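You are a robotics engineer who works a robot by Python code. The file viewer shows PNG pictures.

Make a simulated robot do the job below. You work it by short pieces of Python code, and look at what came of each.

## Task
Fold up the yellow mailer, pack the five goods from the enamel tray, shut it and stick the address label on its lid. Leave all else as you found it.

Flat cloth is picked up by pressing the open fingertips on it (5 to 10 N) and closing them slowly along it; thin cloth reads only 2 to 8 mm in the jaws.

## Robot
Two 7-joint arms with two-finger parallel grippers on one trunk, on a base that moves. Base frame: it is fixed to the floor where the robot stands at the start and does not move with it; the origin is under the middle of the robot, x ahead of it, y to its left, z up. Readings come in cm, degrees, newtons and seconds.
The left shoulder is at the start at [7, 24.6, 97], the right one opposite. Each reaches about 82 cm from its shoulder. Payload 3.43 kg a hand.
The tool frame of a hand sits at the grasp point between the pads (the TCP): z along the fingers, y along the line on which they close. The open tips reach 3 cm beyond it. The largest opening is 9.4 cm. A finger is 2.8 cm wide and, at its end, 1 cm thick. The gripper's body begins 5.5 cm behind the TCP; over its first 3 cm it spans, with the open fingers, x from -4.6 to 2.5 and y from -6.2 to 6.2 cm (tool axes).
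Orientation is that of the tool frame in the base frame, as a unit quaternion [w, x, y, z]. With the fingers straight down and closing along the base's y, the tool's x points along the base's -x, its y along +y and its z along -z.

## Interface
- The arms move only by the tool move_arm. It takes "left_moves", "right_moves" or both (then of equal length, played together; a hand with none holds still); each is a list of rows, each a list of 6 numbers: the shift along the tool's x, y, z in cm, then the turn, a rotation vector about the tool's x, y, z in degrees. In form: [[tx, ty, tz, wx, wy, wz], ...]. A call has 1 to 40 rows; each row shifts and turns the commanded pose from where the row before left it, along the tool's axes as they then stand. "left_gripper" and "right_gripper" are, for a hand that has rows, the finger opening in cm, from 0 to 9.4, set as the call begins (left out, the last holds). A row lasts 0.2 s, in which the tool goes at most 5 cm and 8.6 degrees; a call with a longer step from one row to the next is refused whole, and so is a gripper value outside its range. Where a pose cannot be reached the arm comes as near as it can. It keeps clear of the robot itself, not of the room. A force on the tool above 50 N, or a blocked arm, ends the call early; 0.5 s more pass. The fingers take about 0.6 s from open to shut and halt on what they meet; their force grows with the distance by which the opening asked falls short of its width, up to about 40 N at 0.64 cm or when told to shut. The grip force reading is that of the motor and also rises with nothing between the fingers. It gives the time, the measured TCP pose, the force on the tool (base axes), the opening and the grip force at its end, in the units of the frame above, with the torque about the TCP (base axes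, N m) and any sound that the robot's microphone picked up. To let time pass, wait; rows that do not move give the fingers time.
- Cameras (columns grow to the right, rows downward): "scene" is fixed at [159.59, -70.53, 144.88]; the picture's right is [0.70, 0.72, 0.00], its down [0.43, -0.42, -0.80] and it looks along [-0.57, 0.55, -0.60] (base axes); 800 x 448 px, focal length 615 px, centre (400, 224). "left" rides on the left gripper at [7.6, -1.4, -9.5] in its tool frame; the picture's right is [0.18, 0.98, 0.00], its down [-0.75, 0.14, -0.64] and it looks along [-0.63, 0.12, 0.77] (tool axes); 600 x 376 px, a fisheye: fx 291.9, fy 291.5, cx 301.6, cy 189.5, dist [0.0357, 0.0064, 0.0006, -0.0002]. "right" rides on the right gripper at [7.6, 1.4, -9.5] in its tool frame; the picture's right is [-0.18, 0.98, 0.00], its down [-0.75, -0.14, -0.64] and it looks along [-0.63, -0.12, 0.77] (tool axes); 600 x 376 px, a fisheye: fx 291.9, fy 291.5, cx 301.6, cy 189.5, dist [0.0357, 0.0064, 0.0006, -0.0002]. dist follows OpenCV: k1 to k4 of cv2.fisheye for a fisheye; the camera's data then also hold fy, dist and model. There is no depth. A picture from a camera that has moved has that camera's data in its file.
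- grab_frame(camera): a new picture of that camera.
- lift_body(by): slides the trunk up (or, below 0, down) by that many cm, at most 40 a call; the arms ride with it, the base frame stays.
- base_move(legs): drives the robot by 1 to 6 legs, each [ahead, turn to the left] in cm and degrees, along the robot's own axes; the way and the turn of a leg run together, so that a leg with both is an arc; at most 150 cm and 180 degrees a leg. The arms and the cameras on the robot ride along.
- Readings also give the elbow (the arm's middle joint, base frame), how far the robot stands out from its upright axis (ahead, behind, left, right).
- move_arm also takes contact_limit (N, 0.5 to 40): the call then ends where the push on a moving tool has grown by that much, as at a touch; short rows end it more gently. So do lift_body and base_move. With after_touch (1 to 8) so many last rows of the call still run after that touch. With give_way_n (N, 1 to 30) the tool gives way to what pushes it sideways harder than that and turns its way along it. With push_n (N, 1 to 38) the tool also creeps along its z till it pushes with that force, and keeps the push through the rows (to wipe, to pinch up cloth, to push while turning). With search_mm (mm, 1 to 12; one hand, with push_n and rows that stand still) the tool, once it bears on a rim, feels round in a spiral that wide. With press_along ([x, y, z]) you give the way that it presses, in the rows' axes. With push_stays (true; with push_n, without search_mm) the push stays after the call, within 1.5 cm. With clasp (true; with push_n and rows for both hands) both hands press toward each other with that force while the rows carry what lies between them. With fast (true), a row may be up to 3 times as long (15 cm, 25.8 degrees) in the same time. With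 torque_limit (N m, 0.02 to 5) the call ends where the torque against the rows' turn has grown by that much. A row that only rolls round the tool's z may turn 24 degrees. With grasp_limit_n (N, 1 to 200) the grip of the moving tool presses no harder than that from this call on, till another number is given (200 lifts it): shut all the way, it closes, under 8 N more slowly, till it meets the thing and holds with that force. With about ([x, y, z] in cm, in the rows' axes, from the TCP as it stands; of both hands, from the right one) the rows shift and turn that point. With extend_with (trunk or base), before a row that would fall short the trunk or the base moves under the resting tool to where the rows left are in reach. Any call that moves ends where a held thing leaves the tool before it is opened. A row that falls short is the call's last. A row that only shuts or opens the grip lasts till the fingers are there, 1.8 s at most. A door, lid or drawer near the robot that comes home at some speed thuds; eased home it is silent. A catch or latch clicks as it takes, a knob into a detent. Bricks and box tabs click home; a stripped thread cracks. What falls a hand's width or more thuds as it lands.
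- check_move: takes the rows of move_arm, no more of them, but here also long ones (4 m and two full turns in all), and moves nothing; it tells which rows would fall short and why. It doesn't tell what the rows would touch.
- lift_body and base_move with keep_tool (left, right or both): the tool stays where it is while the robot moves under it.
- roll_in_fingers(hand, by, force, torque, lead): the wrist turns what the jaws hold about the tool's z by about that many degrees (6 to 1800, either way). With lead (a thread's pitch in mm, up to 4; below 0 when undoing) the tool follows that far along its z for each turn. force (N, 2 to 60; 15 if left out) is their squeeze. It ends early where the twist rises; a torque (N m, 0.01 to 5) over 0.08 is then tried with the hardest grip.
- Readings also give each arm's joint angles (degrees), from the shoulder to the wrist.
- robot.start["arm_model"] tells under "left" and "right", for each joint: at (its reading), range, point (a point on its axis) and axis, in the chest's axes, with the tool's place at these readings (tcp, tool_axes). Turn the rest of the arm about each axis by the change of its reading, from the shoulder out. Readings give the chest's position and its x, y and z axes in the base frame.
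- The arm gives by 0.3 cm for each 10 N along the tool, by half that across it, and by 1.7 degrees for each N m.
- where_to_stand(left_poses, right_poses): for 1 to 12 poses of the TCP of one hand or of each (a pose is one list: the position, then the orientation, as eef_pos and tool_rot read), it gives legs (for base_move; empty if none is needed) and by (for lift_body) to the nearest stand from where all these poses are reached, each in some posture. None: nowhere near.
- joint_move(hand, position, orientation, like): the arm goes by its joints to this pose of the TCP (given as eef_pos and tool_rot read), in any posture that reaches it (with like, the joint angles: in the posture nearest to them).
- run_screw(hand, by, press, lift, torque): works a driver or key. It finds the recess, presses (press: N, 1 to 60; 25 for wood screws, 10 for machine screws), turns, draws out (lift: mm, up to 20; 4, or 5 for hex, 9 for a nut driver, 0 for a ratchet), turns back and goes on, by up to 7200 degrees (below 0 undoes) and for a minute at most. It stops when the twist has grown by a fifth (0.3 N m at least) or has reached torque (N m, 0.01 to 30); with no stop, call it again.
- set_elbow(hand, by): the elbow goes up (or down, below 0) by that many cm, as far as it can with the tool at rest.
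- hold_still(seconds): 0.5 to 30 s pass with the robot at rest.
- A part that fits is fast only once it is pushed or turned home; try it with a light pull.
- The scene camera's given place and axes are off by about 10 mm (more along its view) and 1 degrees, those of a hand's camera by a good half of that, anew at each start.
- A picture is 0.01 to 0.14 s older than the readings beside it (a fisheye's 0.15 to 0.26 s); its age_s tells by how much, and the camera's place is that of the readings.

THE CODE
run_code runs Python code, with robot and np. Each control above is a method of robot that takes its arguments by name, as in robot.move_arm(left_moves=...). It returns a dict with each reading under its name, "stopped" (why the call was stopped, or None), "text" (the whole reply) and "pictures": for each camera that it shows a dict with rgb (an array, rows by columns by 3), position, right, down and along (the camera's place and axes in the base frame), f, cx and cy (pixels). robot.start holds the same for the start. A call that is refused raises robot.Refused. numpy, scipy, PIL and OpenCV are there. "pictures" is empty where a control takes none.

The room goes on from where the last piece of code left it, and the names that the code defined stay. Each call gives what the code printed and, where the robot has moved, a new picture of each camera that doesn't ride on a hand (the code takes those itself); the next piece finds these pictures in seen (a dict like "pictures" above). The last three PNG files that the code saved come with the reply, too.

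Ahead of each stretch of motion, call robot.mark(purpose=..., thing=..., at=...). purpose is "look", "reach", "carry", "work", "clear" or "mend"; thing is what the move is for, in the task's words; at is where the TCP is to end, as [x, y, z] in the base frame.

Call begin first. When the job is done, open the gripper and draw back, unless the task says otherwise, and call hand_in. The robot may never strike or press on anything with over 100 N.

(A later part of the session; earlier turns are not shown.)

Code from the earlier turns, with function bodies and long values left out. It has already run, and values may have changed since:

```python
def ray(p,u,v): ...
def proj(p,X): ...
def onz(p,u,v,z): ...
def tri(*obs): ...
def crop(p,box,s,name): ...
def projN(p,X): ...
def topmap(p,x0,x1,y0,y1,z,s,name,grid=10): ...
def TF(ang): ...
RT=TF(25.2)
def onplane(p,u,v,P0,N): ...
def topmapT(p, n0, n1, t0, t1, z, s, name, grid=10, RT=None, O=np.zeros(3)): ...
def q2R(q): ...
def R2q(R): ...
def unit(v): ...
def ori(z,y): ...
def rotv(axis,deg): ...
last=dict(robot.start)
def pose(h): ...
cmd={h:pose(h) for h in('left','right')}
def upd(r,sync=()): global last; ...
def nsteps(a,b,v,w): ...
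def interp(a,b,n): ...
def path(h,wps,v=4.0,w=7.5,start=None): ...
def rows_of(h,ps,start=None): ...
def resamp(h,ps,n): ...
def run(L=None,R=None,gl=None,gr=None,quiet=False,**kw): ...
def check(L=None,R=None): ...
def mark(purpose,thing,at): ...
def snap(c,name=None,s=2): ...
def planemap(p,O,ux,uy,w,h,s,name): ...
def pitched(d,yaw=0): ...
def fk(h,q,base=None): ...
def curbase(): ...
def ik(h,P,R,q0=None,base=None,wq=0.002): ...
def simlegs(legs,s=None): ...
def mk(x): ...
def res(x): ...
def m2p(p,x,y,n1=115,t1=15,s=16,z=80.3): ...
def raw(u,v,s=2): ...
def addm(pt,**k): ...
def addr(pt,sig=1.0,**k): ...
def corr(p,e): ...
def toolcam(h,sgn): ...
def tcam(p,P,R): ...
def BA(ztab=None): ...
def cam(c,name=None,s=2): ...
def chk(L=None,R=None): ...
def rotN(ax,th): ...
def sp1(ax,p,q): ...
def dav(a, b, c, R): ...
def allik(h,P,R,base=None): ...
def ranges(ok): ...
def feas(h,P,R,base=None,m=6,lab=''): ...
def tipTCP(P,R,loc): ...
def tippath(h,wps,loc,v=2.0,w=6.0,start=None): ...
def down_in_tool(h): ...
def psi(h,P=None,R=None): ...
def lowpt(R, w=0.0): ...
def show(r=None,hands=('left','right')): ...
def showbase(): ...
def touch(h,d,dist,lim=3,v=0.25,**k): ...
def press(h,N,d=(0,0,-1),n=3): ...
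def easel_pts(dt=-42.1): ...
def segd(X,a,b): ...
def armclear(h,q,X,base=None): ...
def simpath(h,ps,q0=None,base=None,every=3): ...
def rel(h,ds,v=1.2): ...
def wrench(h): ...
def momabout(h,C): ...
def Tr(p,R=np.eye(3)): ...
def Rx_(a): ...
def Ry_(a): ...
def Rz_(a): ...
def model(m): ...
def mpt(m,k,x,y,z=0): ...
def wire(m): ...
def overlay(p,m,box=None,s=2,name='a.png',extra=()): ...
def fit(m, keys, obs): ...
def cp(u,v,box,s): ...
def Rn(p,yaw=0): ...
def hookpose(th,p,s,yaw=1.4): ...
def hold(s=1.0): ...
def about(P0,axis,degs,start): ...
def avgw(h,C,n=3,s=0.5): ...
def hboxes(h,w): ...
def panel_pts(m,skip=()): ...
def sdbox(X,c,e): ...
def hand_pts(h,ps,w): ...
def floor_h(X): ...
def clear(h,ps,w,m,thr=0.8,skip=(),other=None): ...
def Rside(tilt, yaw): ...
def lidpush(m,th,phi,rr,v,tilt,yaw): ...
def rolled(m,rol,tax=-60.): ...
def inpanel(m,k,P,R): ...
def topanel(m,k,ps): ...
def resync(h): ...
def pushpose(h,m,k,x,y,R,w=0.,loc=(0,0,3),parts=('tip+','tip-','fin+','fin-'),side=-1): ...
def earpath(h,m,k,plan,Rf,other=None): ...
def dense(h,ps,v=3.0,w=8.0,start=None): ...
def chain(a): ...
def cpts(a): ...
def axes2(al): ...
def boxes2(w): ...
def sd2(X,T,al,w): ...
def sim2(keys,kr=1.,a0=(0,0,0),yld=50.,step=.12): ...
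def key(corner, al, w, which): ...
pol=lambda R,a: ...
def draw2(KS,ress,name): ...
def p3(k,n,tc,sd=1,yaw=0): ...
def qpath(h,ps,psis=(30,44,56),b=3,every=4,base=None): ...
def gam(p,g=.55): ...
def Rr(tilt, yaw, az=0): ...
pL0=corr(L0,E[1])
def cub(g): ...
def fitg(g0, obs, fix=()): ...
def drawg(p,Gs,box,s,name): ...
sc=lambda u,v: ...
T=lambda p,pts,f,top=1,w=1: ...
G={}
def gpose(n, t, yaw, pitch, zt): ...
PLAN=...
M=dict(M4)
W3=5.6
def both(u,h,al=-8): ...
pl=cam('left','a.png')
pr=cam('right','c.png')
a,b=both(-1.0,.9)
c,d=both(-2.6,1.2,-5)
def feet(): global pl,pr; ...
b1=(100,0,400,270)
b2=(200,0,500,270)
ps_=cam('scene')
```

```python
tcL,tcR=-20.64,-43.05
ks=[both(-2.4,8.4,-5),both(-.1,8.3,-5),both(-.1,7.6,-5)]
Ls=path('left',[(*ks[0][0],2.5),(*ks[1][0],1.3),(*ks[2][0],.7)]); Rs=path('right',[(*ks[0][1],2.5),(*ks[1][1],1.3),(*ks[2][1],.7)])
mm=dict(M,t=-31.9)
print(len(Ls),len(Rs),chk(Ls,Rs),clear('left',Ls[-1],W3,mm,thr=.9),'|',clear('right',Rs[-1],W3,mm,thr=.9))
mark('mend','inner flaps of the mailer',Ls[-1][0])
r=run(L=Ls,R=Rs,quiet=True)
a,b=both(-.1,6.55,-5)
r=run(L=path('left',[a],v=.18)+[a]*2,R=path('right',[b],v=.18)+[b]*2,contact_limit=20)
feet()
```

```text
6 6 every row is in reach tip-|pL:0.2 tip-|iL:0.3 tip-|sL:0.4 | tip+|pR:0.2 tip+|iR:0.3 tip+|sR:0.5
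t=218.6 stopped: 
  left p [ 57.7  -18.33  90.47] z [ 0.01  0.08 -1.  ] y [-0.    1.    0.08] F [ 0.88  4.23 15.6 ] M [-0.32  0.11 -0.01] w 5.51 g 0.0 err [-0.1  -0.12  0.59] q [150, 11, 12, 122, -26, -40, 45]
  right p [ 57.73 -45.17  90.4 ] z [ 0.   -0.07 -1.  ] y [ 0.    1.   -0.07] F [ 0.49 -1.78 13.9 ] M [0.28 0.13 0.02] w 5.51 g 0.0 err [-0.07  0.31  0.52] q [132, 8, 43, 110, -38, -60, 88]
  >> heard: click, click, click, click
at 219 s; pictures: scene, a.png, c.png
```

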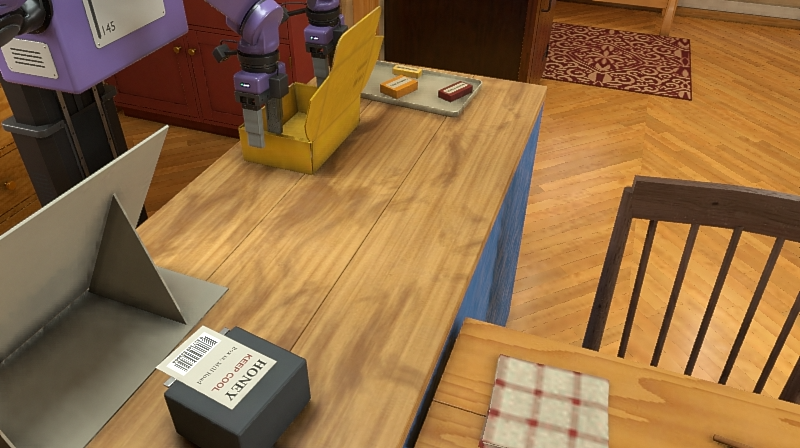

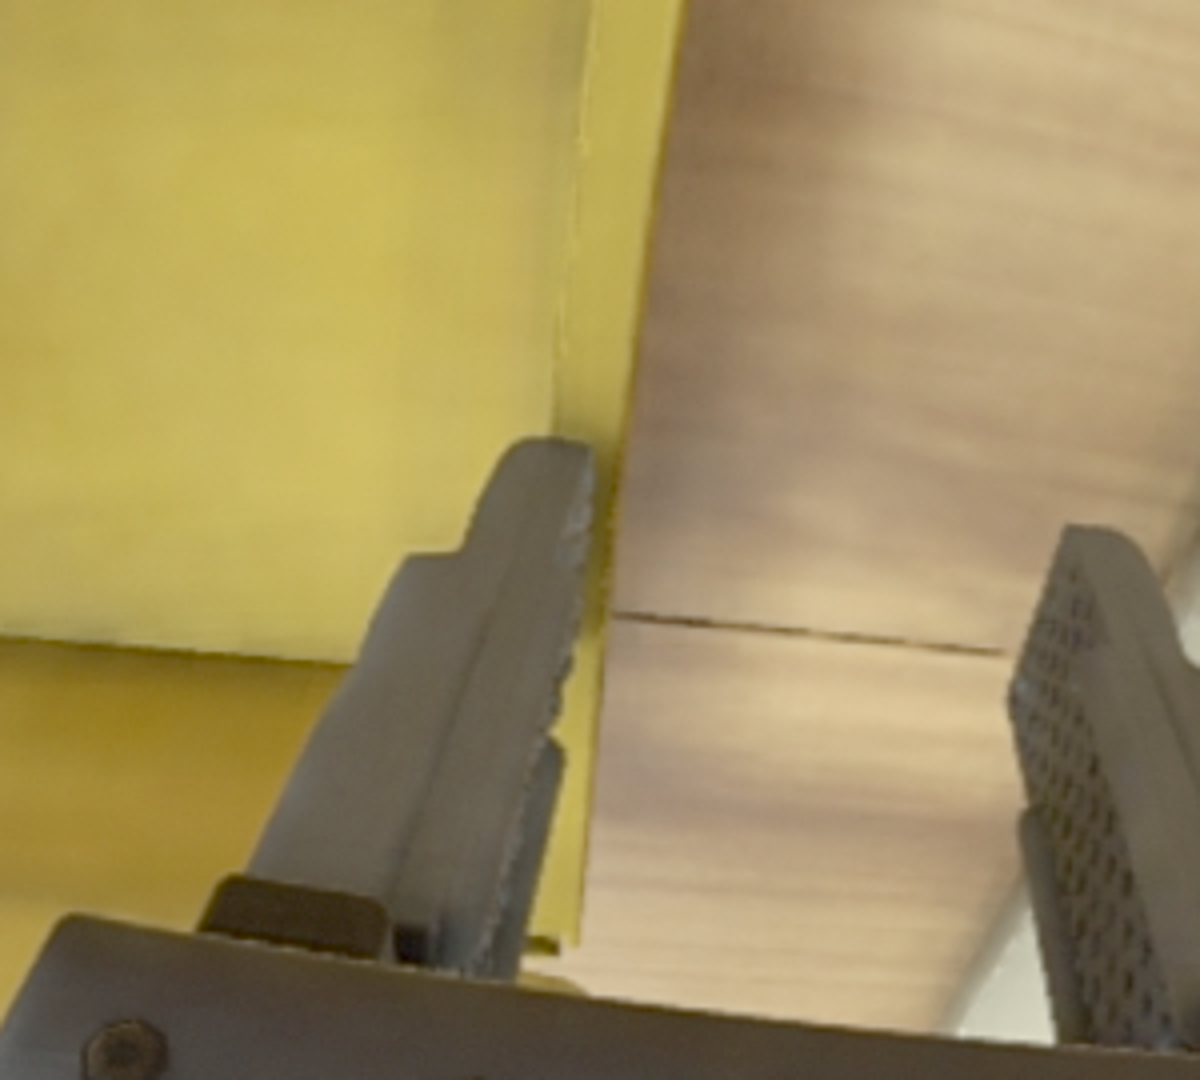

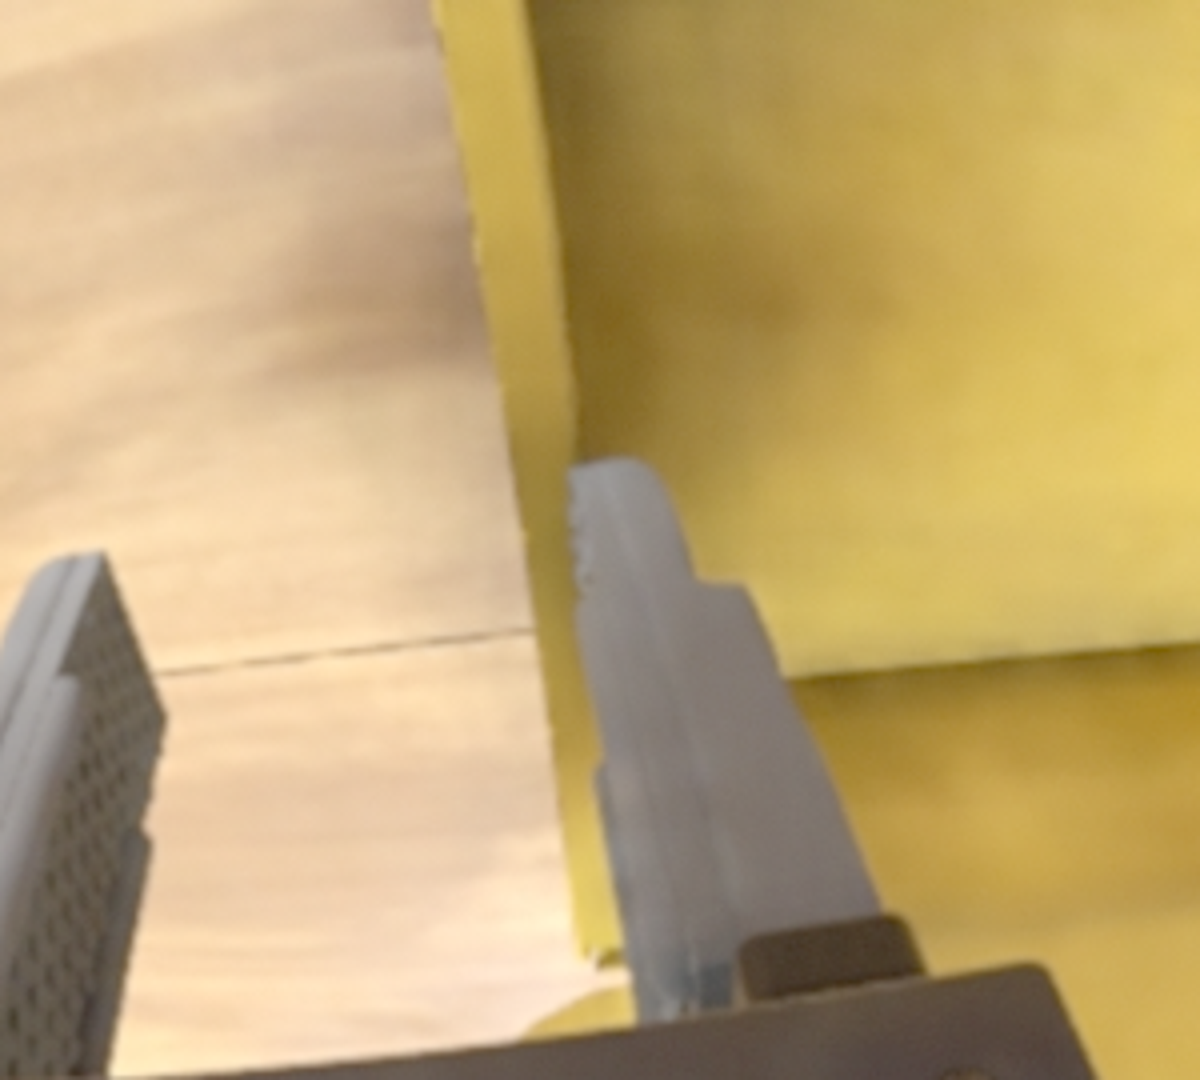

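```python
M.update(n=58.1,t=-32.0,yaw=-.3)
def pickpose(k):
    yw,pt,w,wo,xy,yp=PLAN[k]; g=G[k]; return gpose(g[0],g[1],yw,pt,80.7)
def placepose(k):
    yw,pt,w,wo,(x,y),yp=PLAN[k]; c=mpt(M,'base',x,y); return gpose(c[0],c[1],yp+M['yaw'],pt,80.7)
def above(ps,d): return (ps[0]+[0,0,d],ps[1])
G['green'][1]+=.08
a=pickpose('green')
Ls=path('left',[((57.6,-17.6,92.3),pitched(0),2.2),((54.6,-5,91.5),pitched(4,13)),above(a,5),(*a,2.6)],v=4.3)
Rs=path('right',[((57.6,-46,92.3),pitched(0),2.2),((55,-54,96),pitched(0))],v=3.2); Rs+=[Rs[-1]]*(len(Ls)-len(Rs))
print(len(Ls),chk(Ls,Rs))
mark('reach','green soap',a[0])
r=run(L=Ls,R=Rs,gl=5.7)
pr=cam('right','c.png'); overlay(pr,M,(400,0,600,200),5,'c.png')
if not r['stopped']: r=run(L=[a]*2,gl=0,grasp_limit_n=15)
pl=cam('left','a.png')
```

```text
10 every row is in reach
t=221.2 stopped: 
  left p [53.89 -0.47 84.05] z [ 0.1   0.03 -0.99] y [-0.29  0.96  0.  ] F [ 0.18 -0.09  0.2 ] M [ 0.01 -0.03 -0.02] w 5.7 g 0.1 err [-0.13  0.07  0.22] q [150, 27, -18, 124, -41, -18, 33]
  right p [ 54.94 -53.88  95.92] z [ 0. -0. -1.] y [ 0.01  1.   -0.  ] F [-0.21 -0.68  0.4 ] M [0.03 0.02 0.02] w 5.56 g 0.0 err [-0.06  0.12 -0.08] q [146, 30, 38, 127, -39, -63, 82]
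t=223.5 stopped: 
  left p [53.87 -0.45 83.95] z [ 0.1   0.03 -0.99] y [-0.29  0.96 -0.  ] F [ 0.05 -0.13  0.5 ] M [ 0.01  0.   -0.02] w 3.92 g 11.6 err [-0.15  0.09  0.12] q [150, 28, -18, 124, -41, -18, 33]
  right p [ 54.97 -53.89  95.9 ] z [ 0. -0. -1.] y [ 0.01  1.   -0.  ] F [-0.7  -0.78 -0.4 ] M [-0.01 -0.05 -0.01] w 5.56 g 0.1 err [-0.03  0.11 -0.1 ] q [146, 30, 38, 127, -39, -63, 82]
at 223 s; pictures: scene, c.png, a.png
```

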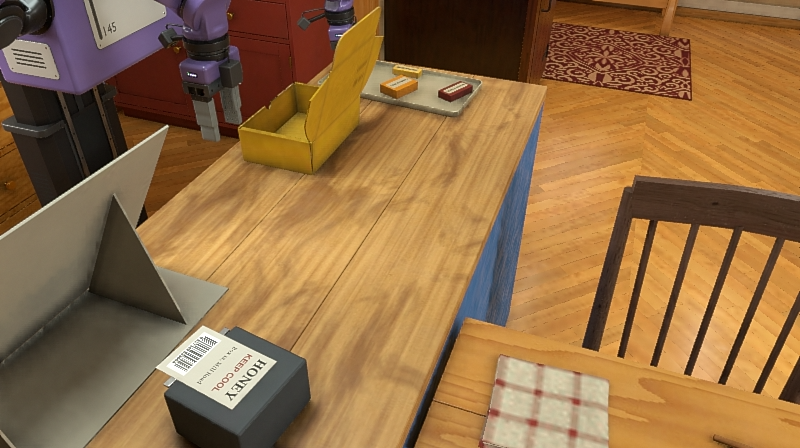

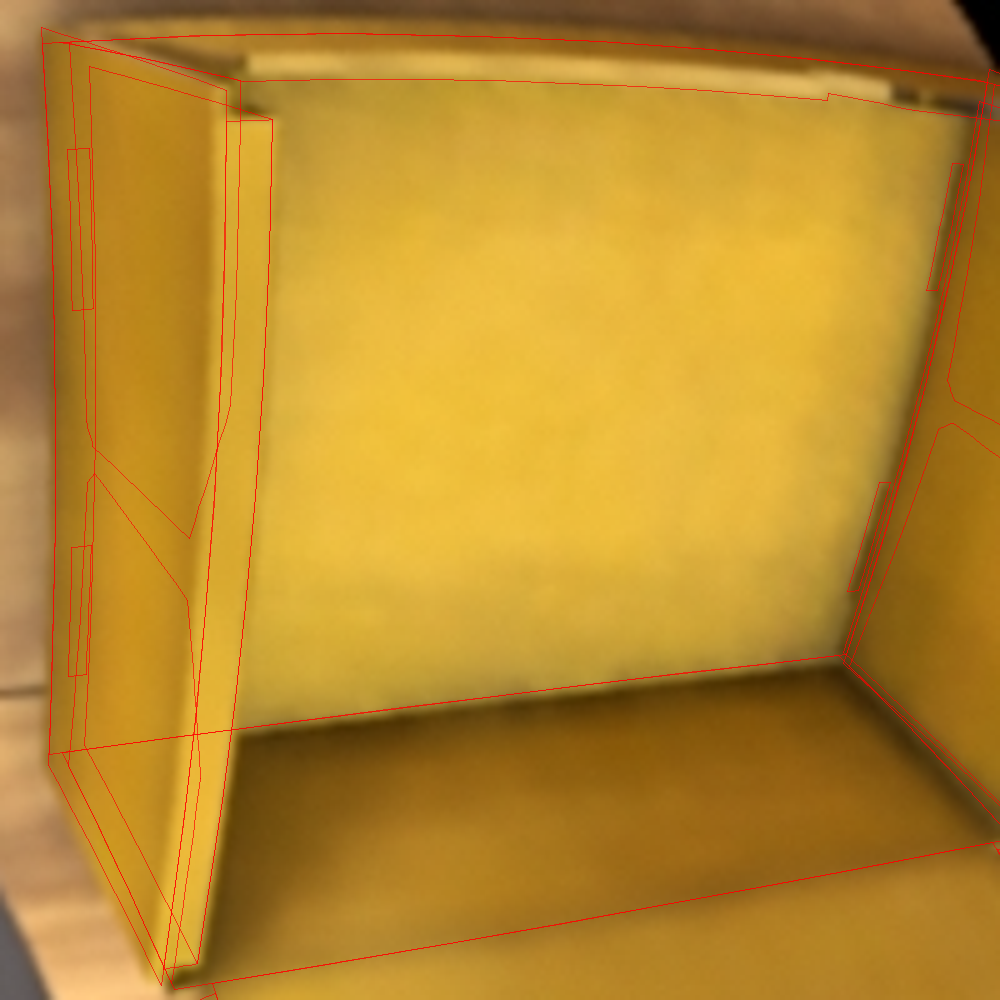

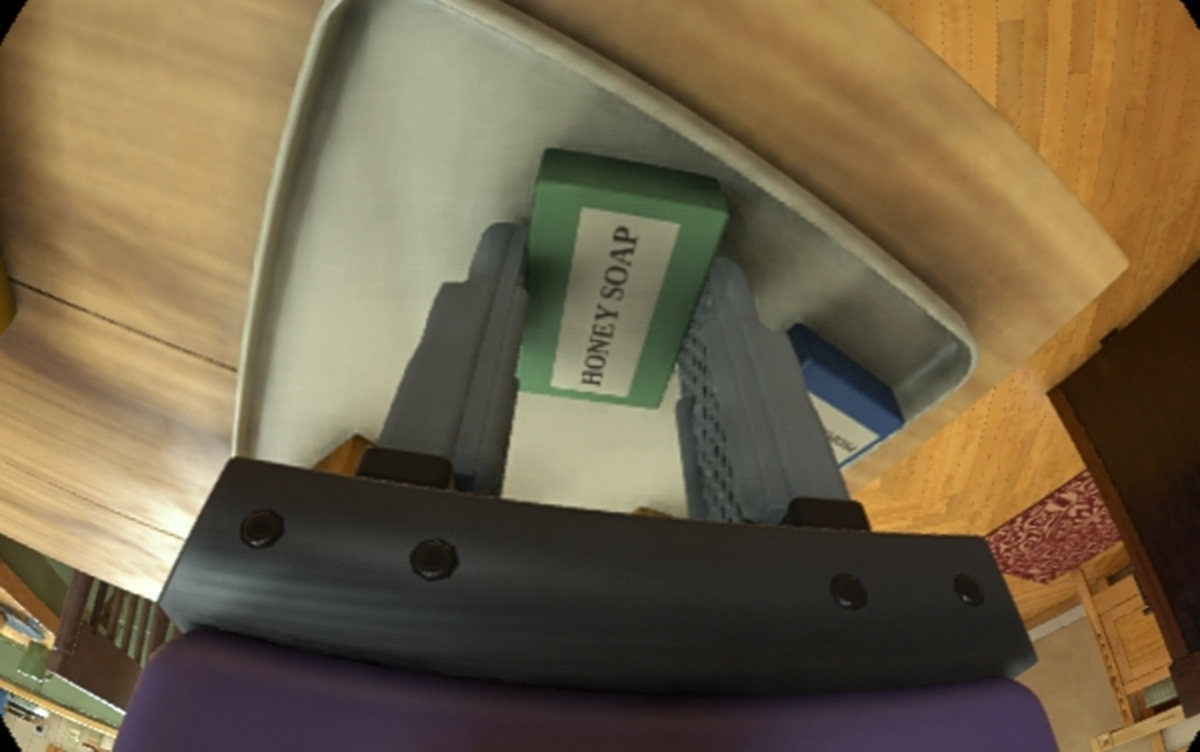

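```python
def carry(k,via):
    a=cmd['left']; b=placepose(k); w=PLAN[k][2]
    Ls=path('left',[(*above(a,3),3)]+via+[above(b,8.3),(*above(b,2.2),3.1),(*b,1.2)],v=4.3)
    print(len(Ls),chk(Ls))
    for ps in Ls:
        s=' '.join(x for x in clear('left',ps,w,M,thr=.8).split() if '|table' not in x and '|base' not in x)
        if s: print('  ',ps[0],s)
    return Ls,b
Ls,b=carry('green',[((55.5,-7,91.3),pitched(6,11)),((58,-16,92.5),pitched(6,5))])
mark('carry','green soap',b[0])
r=run(L=Ls,quiet=True); show(hands=('left',))
if not r['stopped']:
    mark('clear','green soap',above(b,8.3)[0])
    r=run(L=[b]+path('left',[above(b,8.3)],v=4.2),gl=4.75,quiet=True); show(hands=('left',))
pl=cam('left','a.png'); overlay(pl,M,None,2,'a.png')
```

```text
13 every row is in reach
t=226.6 stopped: 
  left p [ 61.11 -25.95  83.81] z [ 0.11 -0.   -0.99] y [ 0.01  1.   -0.  ] F [ 1.22 -0.46  1.1 ] M [-0.04 -0.03  0.01] w 3.92 g 11.9 err [-0.01 -0.03 -0.02] q [136, -1, 17, 114, -29, -24, 50]
t=228.1 stopped: 
  left p [ 61.28 -25.66  92.1 ] z [ 0.11 -0.   -0.99] y [ 0.01  1.   -0.  ] F [ 0.23 -0.44  0.9 ] M [ 0.    0.   -0.01] w 4.71 g 0.0 err [ 0.16  0.25 -0.03] q [148, 6, 20, 117, -22, -37, 49]
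at 228 s; pictures: scene, a.png
```

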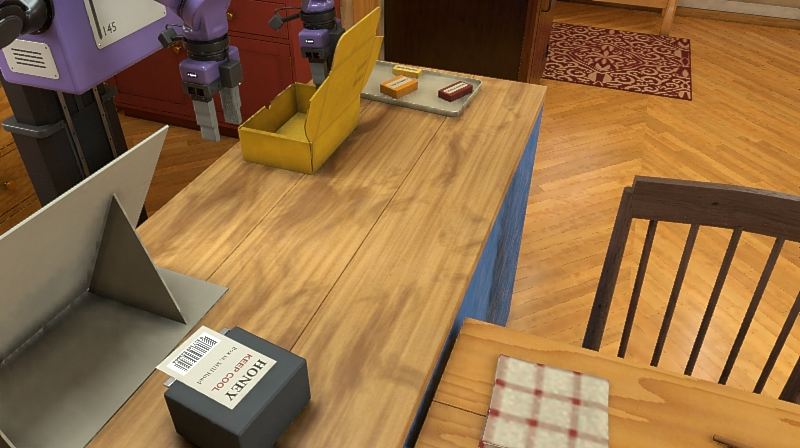

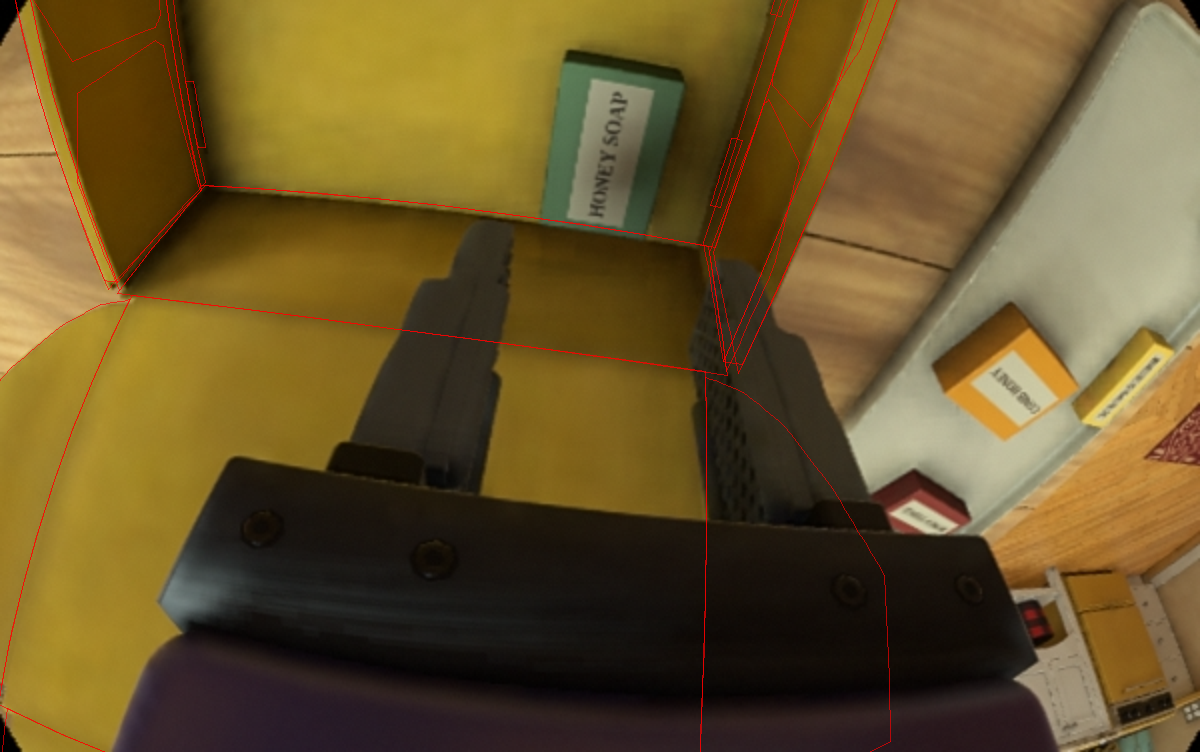

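```python
def reach(k,via,name):
    a=pickpose(k); wo=PLAN[k][3]
    Ls=path('left',via+[above(a,5),(*a,2.6)],v=4.4)
    print(len(Ls),chk(Ls))
    for ps in Ls:
        s=' '.join(x for x in clear('left',ps,wo,M,thr=1.).split() if '|table' not in x)
        if s: print('  ',ps[0],s)
    return Ls,a
Ls,a=reach('orange',[((60.5,-17,92.3),pitched(8,-6)),((63.5,-7.5,91.3),pitched(10,-17))],'')
mark('reach','orange comb honey',a[0])
r=run(L=Ls,gl=9.2,quiet=True)
if not r['stopped']: r=run(L=[a]*2,gl=0,quiet=True)
show(hands=('left',))
pl=cam('left','a.png')
```

```text
10 every row is in reach
t=233.0 stopped: 
  left p [67.96 -2.68 83.86] z [ 0.16 -0.07 -0.98] y [0.39 0.92 0.  ] F [0.76 0.2  0.6 ] M [-0.02 -0.   -0.01] w 7.44 g 11.8 err [ 0.07  0.07 -0.04] q [132, 42, 10, 97, -41, -40, 1]
at 233 s; pictures: scene, a.png
```

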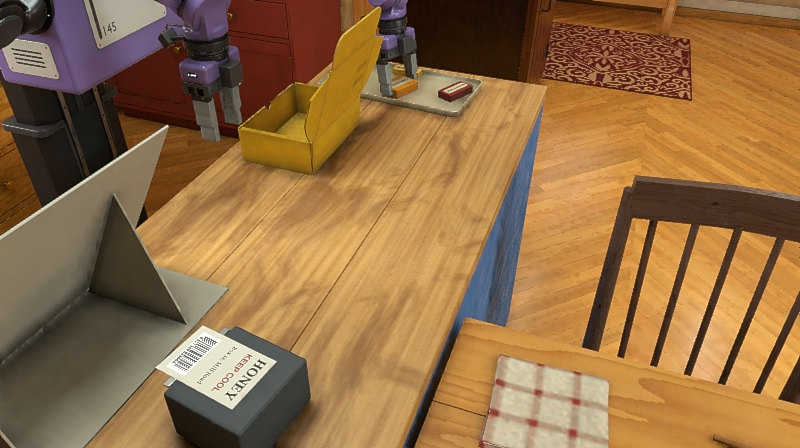

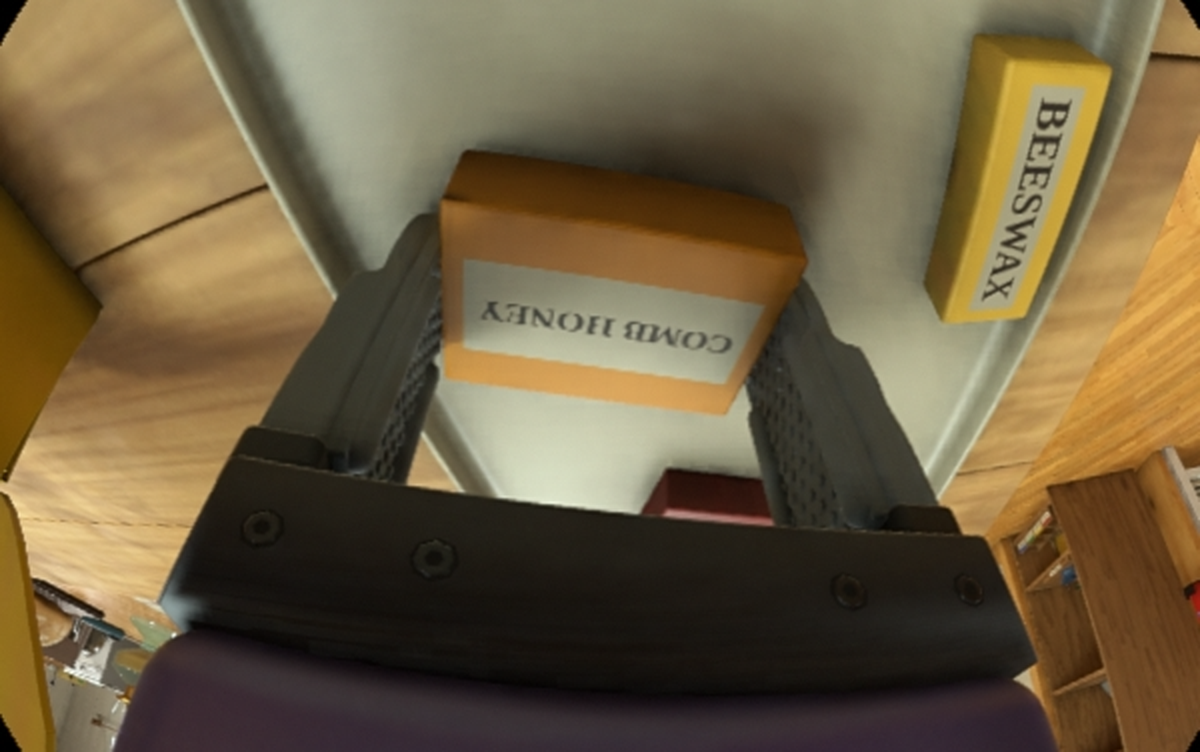

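```python
pY=pl
def place(k,via,name):
    Ls,b=carry(k,via)
    mark('carry',name,b[0])
    r=run(L=Ls,quiet=True); show(hands=('left',))
    if not r['stopped']:
        mark('clear',name,above(b,8.3)[0])
        r=run(L=[b]+path('left',[above(b,8.3)],v=4.2),gl=last['left_gripper_width']+.8,quiet=True); show(hands=('left',))
place('orange',[((63.5,-6,91.3),pitched(10,-17)),((60.3,-14,92.5),pitched(10,-8)),((60,-26,92.5),pitched(10,-2))],'orange comb honey')
pl=cam('left','a.png'); overlay(pl,M,None,2,'a.png')
```

```text
16 every row is in reach
t=236.8 stopped: 
  left p [ 60.98 -36.01  84.1 ] z [ 0.17  0.   -0.98] y [0. 1. 0.] F [-0.23  0.22 -1.3 ] M [0.03 0.02 0.  ] w 7.44 g 11.6 err [0.12 0.1  0.2 ] q [137, -16, 26, 109, -28, -24, 65]
t=238.3 stopped: 
  left p [ 60.88 -35.89  92.3 ] z [ 0.18  0.   -0.98] y [0. 1. 0.] F [ 1.17 -0.33 -0.1 ] M [0.02 0.01 0.02] w 8.26 g 0.0 err [0.03 0.23 0.1 ] q [148, -7, 31, 112, -22, -36, 63]
at 238 s; pictures: scene, a.png
```

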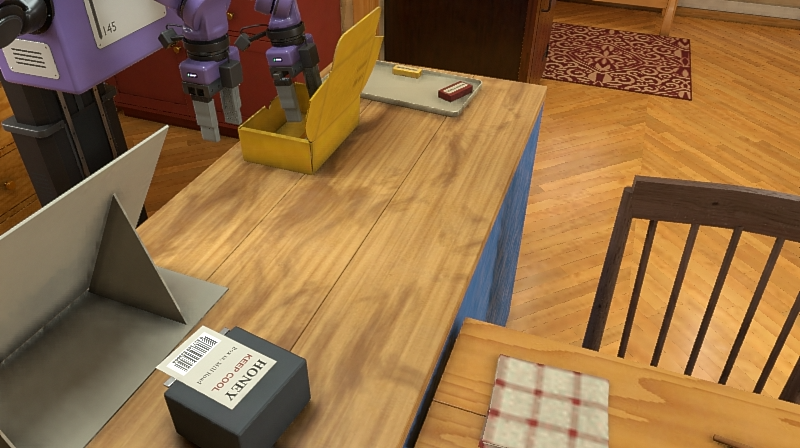

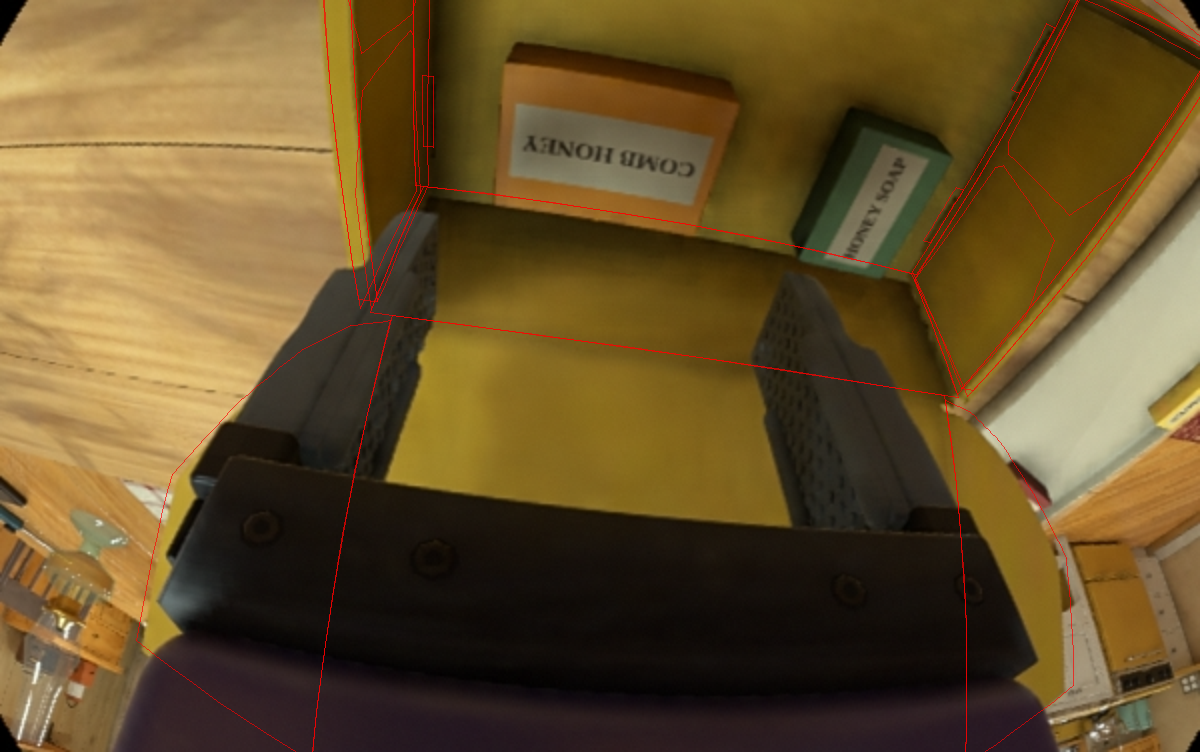

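```python
Ls,a=reach('red',[((60.3,-22,92.5),pitched(11,-5)),((61,-13,92.5),pitched(12,-11)),((66,-5,92),pitched(13,-18)),((74,-1,90.5),pitched(15,-23))],'')
Ls=Ls[:-2]
mark('reach','red fudge box',a[0])
r=run(L=Ls+[Ls[-1]],gl=9.4,quiet=True); show(hands=('left',))
pl=cam('left','a.png'); drawg(pl,[G['red']],(150,0,450,220),4,'a.png')
```

```text
17 every row is in reach
t=241.9 stopped: 
  left p [80.76  0.17 89.24] z [ 0.23 -0.11 -0.97] y [ 0.42  0.91 -0.  ] F [ 0.49 -0.12  0.7 ] M [-0.01  0.    0.  ] w 9.39 g 0.0 err [-0.02  0.12  0.28] q [113, 37, 29, 59, -22, -60, -13]
at 242 s; pictures: scene, a.png
```

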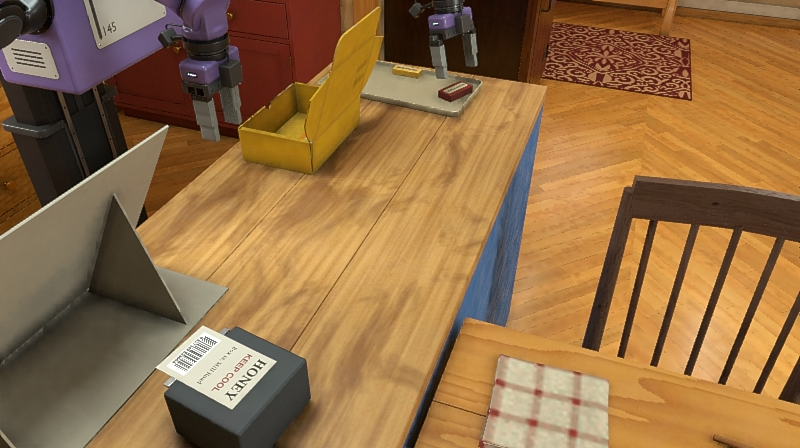

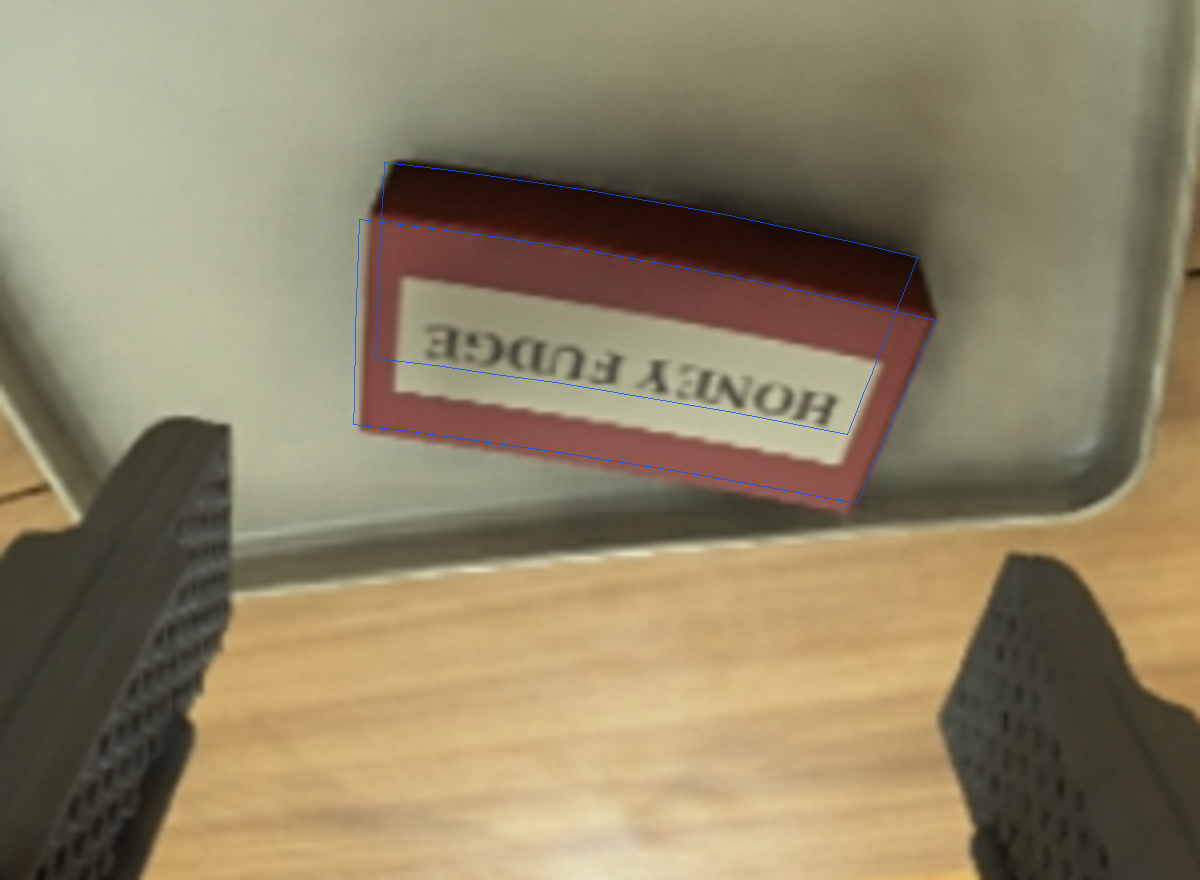

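```python
print(onz(pl,*cp(1000,519,(150,0,450,220),4),81.8)@RT, onz(pl,*cp(1000,482,(150,0,450,220),4),80.25)@RT)
a=pickpose('red'); a=(a[0]+Rz_(-24.6)@[-.55,0,0]+[0,0,-.05],a[1])
print(hand_pts('left',a,9.4)['tip+'].max(0))
PLAN['red']=(-24.6,15,7.95,9.4,(-2.0-.55,-3.95),0)
Ls=path('left',[a],v=2)
r=run(L=Ls,quiet=True)
if not r['stopped']: r=run(L=[a]*2,gl=0,quiet=True)
show(hands=('left',))
if 7.5<last['left_gripper_width']<8.3:
    place('red',[((74,-1,90.8),pitched(15,-22)),((65,-5,92.3),pitched(15,-16)),((58.5,-13,92.6),pitched(15,-9)),((55.5,-26,92.6),pitched(15,-2))],'red fudge box')
pl=cam('left','a.png'); overlay(pl,M,None,2,'a.png')
```

```text
[85.85  5.04 81.8 ] [86.43  5.31 80.25]
[84.59  6.01 84.18]
t=245.3 stopped: 
  left p [80.4   0.35 84.  ] z [ 0.23 -0.11 -0.97] y [0.42 0.91 0.  ] F [0.27 0.1  0.4 ] M [-0.   -0.01  0.02] w 7.95 g 11.6 err [0.12 0.07 0.09] q [107, 36, 29, 58, -23, -54, -16]
20 every row is in reach
t=250.2 stopped: 
  left p [ 54.85 -35.84  83.9 ] z [ 0.26 -0.   -0.97] y [0.01 1.   0.  ] F [ 0.27  0.1  -0.4 ] M [ 0.01 -0.    0.02] w 7.95 g 12.3 err [ 0.1   0.1  -0.06] q [128, 4, 40, 123, -83, -44, 120]
t=251.7 stopped: 
  left p [ 54.83 -35.98  92.21] z [ 0.26 -0.   -0.97] y [0.01 1.   0.  ] F [ 0.15 -0.62  0.6 ] M [ 0.01  0.   -0.02] w 8.74 g 0.0 err [ 0.08 -0.05 -0.05] q [138, 13, 47, 127, -65, -52, 109]
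at 252 s; pictures: scene, a.png
```

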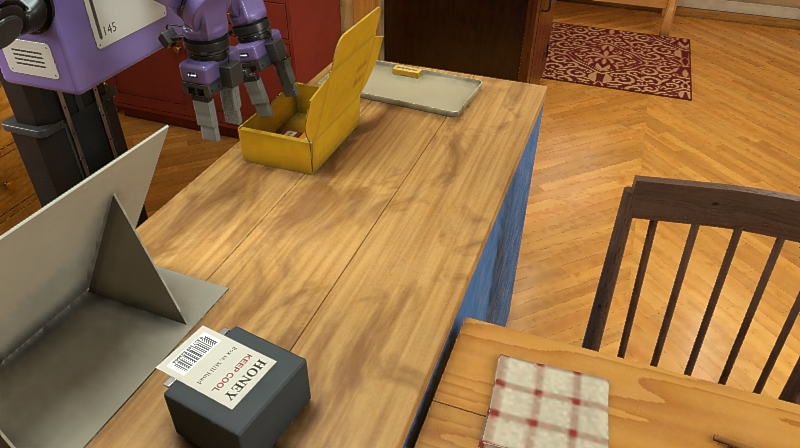

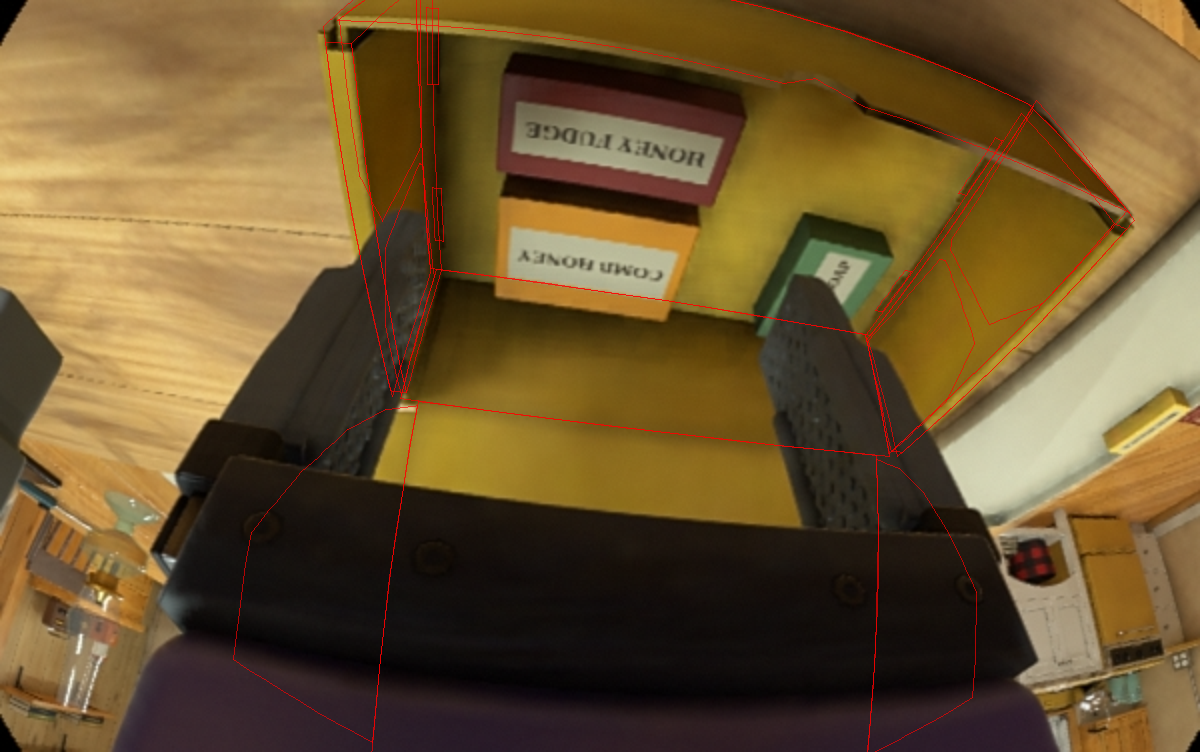

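```python
for nm,uv,z in (('green front',(804,213),80.2),('green front',(884,232),80.2),('green top',(812,240),81.8),('green top',(892,259),81.8),('red top L',(745,120),82),('red top L',(713,206),82),('red top R',(504,72),82),('orange L',(699,226),82.3)):
    p=onz(pl,*raw(*uv),z)@RT; print(nm,p,p[:2]-[M['n'],M['t']])
G['yellow']=fitg(G['yellow'],T(pY,[(987,54),(1112,68),(1024,318),(943,323)],raw)+T(pY,[(975,34),(925,283)],raw,0)+T(pL0,[(733,240),(783,233),(745,351)],raw,1,.5))
Ls,a=reach('blue',[((55,-22,92.6),pitched(10,-28)),((55.2,-8,92.3),pitched(4,-62)),((55.3,3,91),pitched(0,-88))],'')
qpath('left',Ls,psis=(20,40),every=3)
```

```text
green front [ 58.76 -27.6   80.2 ] [0.66 4.4 ]
green front [ 58.75 -23.65  80.2 ] [0.65 8.35]
green top [ 58.85 -27.54  81.8 ] [0.75 4.46]
green top [ 58.88 -23.68  81.8 ] [0.78 8.32]
red top L [ 54.28 -31.96  82.  ] [-3.82  0.04]
red top L [ 58.05 -31.98  82.  ] [-0.05  0.02]
red top R [ 54.   -39.89  82.  ] [-4.1  -7.89]
orange L [ 58.87 -32.31  82.3 ] [ 0.77 -0.31]
[67.16  7.03 -1.83  7.13  2.74  1.3 ] rms 2.09
17 every row is in reach
0 [ 54.81 -32.45  92.35]  | [151, 6, 35, 130, -54, -32, 83] m18 | [139, 20, 43, 130, -67, -51, 97] m30
3 [ 55.  -22.   92.6]  | [158, 16, 14, 135, -37, -27, 24] m11 | [152, 35, 22, 135, -58, -44, 47] m18
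6 [ 55.12 -13.6   92.42]  | [161, 21, 0, 131, -24, -33, -21] m8 | [160, 40, 6, 131, -48, -48, 3] m9
9 [55.23 -5.25 91.97]  | [162, 26, -12, 125, -21, -40, -54] m8 | [165, 44, -7, 125, -42, -54, -31] m4
12 [55.3  3.  91. ]  | [160, 31, -20, 116, -22, -44, -81] m9 | [167, 48, -15, 116, -42, -58, -61] m2
15 [55.35  7.17 86.2 ]  | [152, 38, -21, 109, -26, -40, -95] m17 | [160, 54, -17, 109, -47, -54, -75] m9
16 [55.35  7.17 83.7 ]  | [148, 39, -19, 108, -29, -37, -94] m22 | [155, 56, -14, 108, -51, -51, -74] m14
at 252 s; pictures: scene
```

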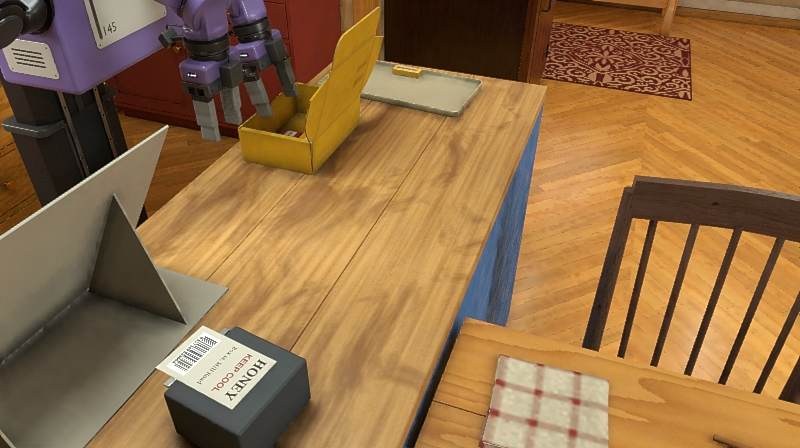

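```python
PLAN['blue']=(-96.5,0,3.45,5.2,(-2.7,6.1),-90)
mark('reach','blue balm box',a[0])
r=run(L=Ls,gl=5.3,quiet=True)
if not r['stopped']: r=run(L=[a]*2,gl=0,quiet=True)
show(hands=('left',))
pl=cam('left','a.png'); drawg(pl,[G['blue'],G['yellow']],None,2,'a.png')
```

```text
t=258.3 stopped: 
  left p [55.44  6.94 83.73] z [ 0.01  0.   -1.  ] y [ 0.99 -0.12  0.  ] F [-0.3  -0.41  0.1 ] M [-0.01  0.    0.  ] w 3.54 g 12.1 err [ 0.09 -0.22  0.03] q [149, 98, 19, 108, -72, -96, -53]
at 258 s; pictures: scene, a.png
```

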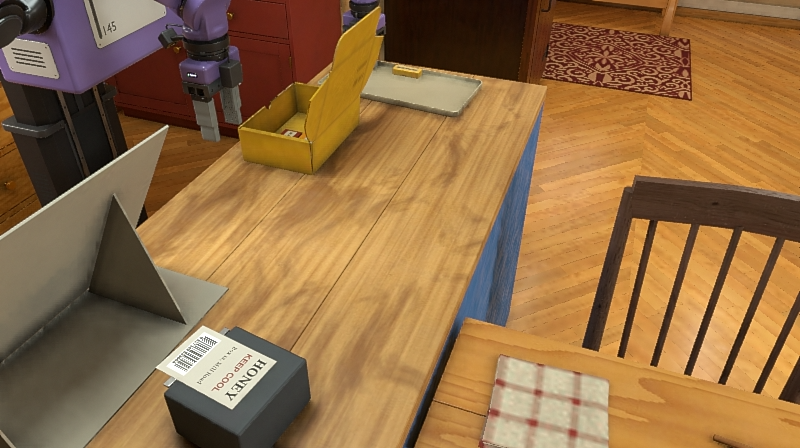

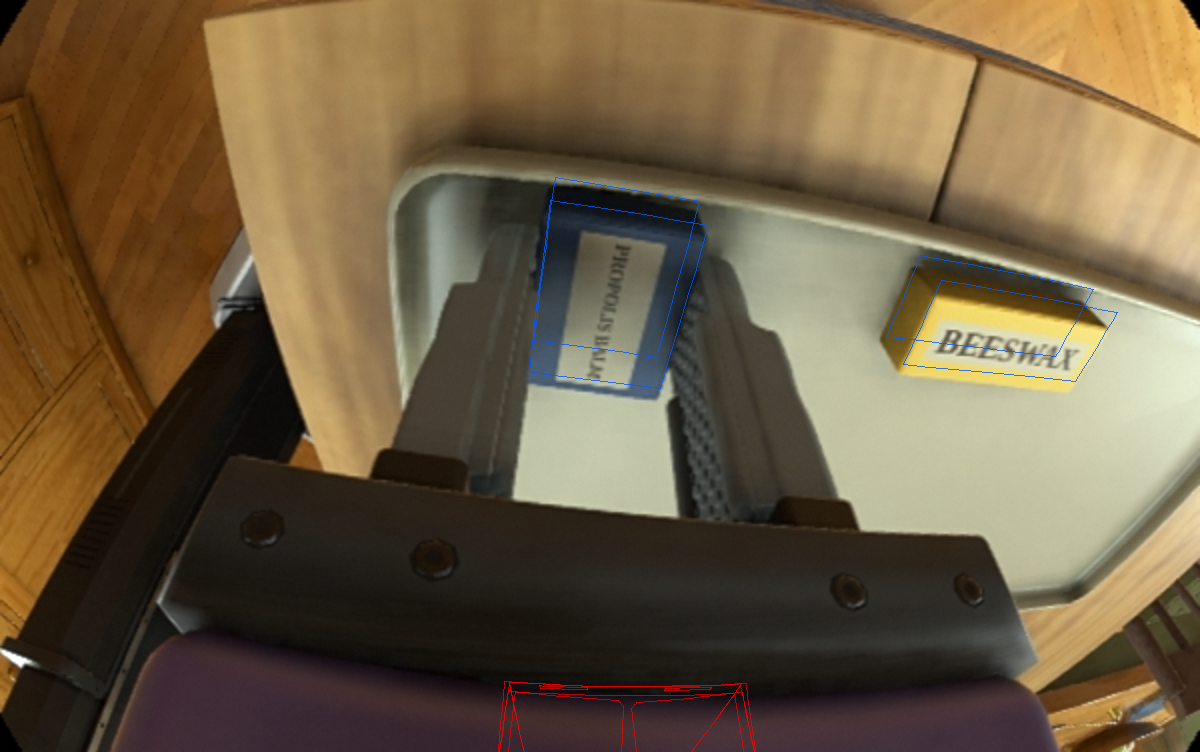

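```python
G['yellow']=fitg([67,6.8,-3,6.85,2.5,1.5],T(pl,[(932,292),(1108,326),(1071,392),(900,374)],raw)+T(pl,[(915,265),(881,340)],raw,0)+T(pL0,[(733,240),(783,233),(745,351)],raw,1,.7))
place('blue',[((55.4,1,91.3),pitched(0,-95)),((55.4,-14,92.4),pitched(0,-92))],'blue balm box')
pl=cam('left','a.png'); overlay(pl,M,None,2,'a.png')
```

```text
[67.01  6.73 -2.66  7.06  2.58  1.46] rms 0.80
14 every row is in reach
t=261.8 stopped: 
  left p [ 55.28 -26.05  85.  ] z [ 0.04  0.   -1.  ] y [ 1.   -0.01  0.04] F [-2.6   5.98 29.8 ] M [ 0.13 -0.8   0.05] w 3.53 g 12.3 err [-0.15 -0.16  1.3 ] q [121, 35, 42, 124, -69, -61, 2]
t=264.3 stopped: 
  left p [ 55.3  -25.9   92.27] z [ 0. -0. -1.] y [ 1.   -0.01  0.  ] F [ 1.57 -0.19 -0.5 ] M [ 0.   -0.01  0.  ] w 4.34 g 0.0 err [-0.13 -0.02  0.27] q [131, 38, 44, 126, -52, -70, -3]
at 264 s; pictures: scene, a.png
```

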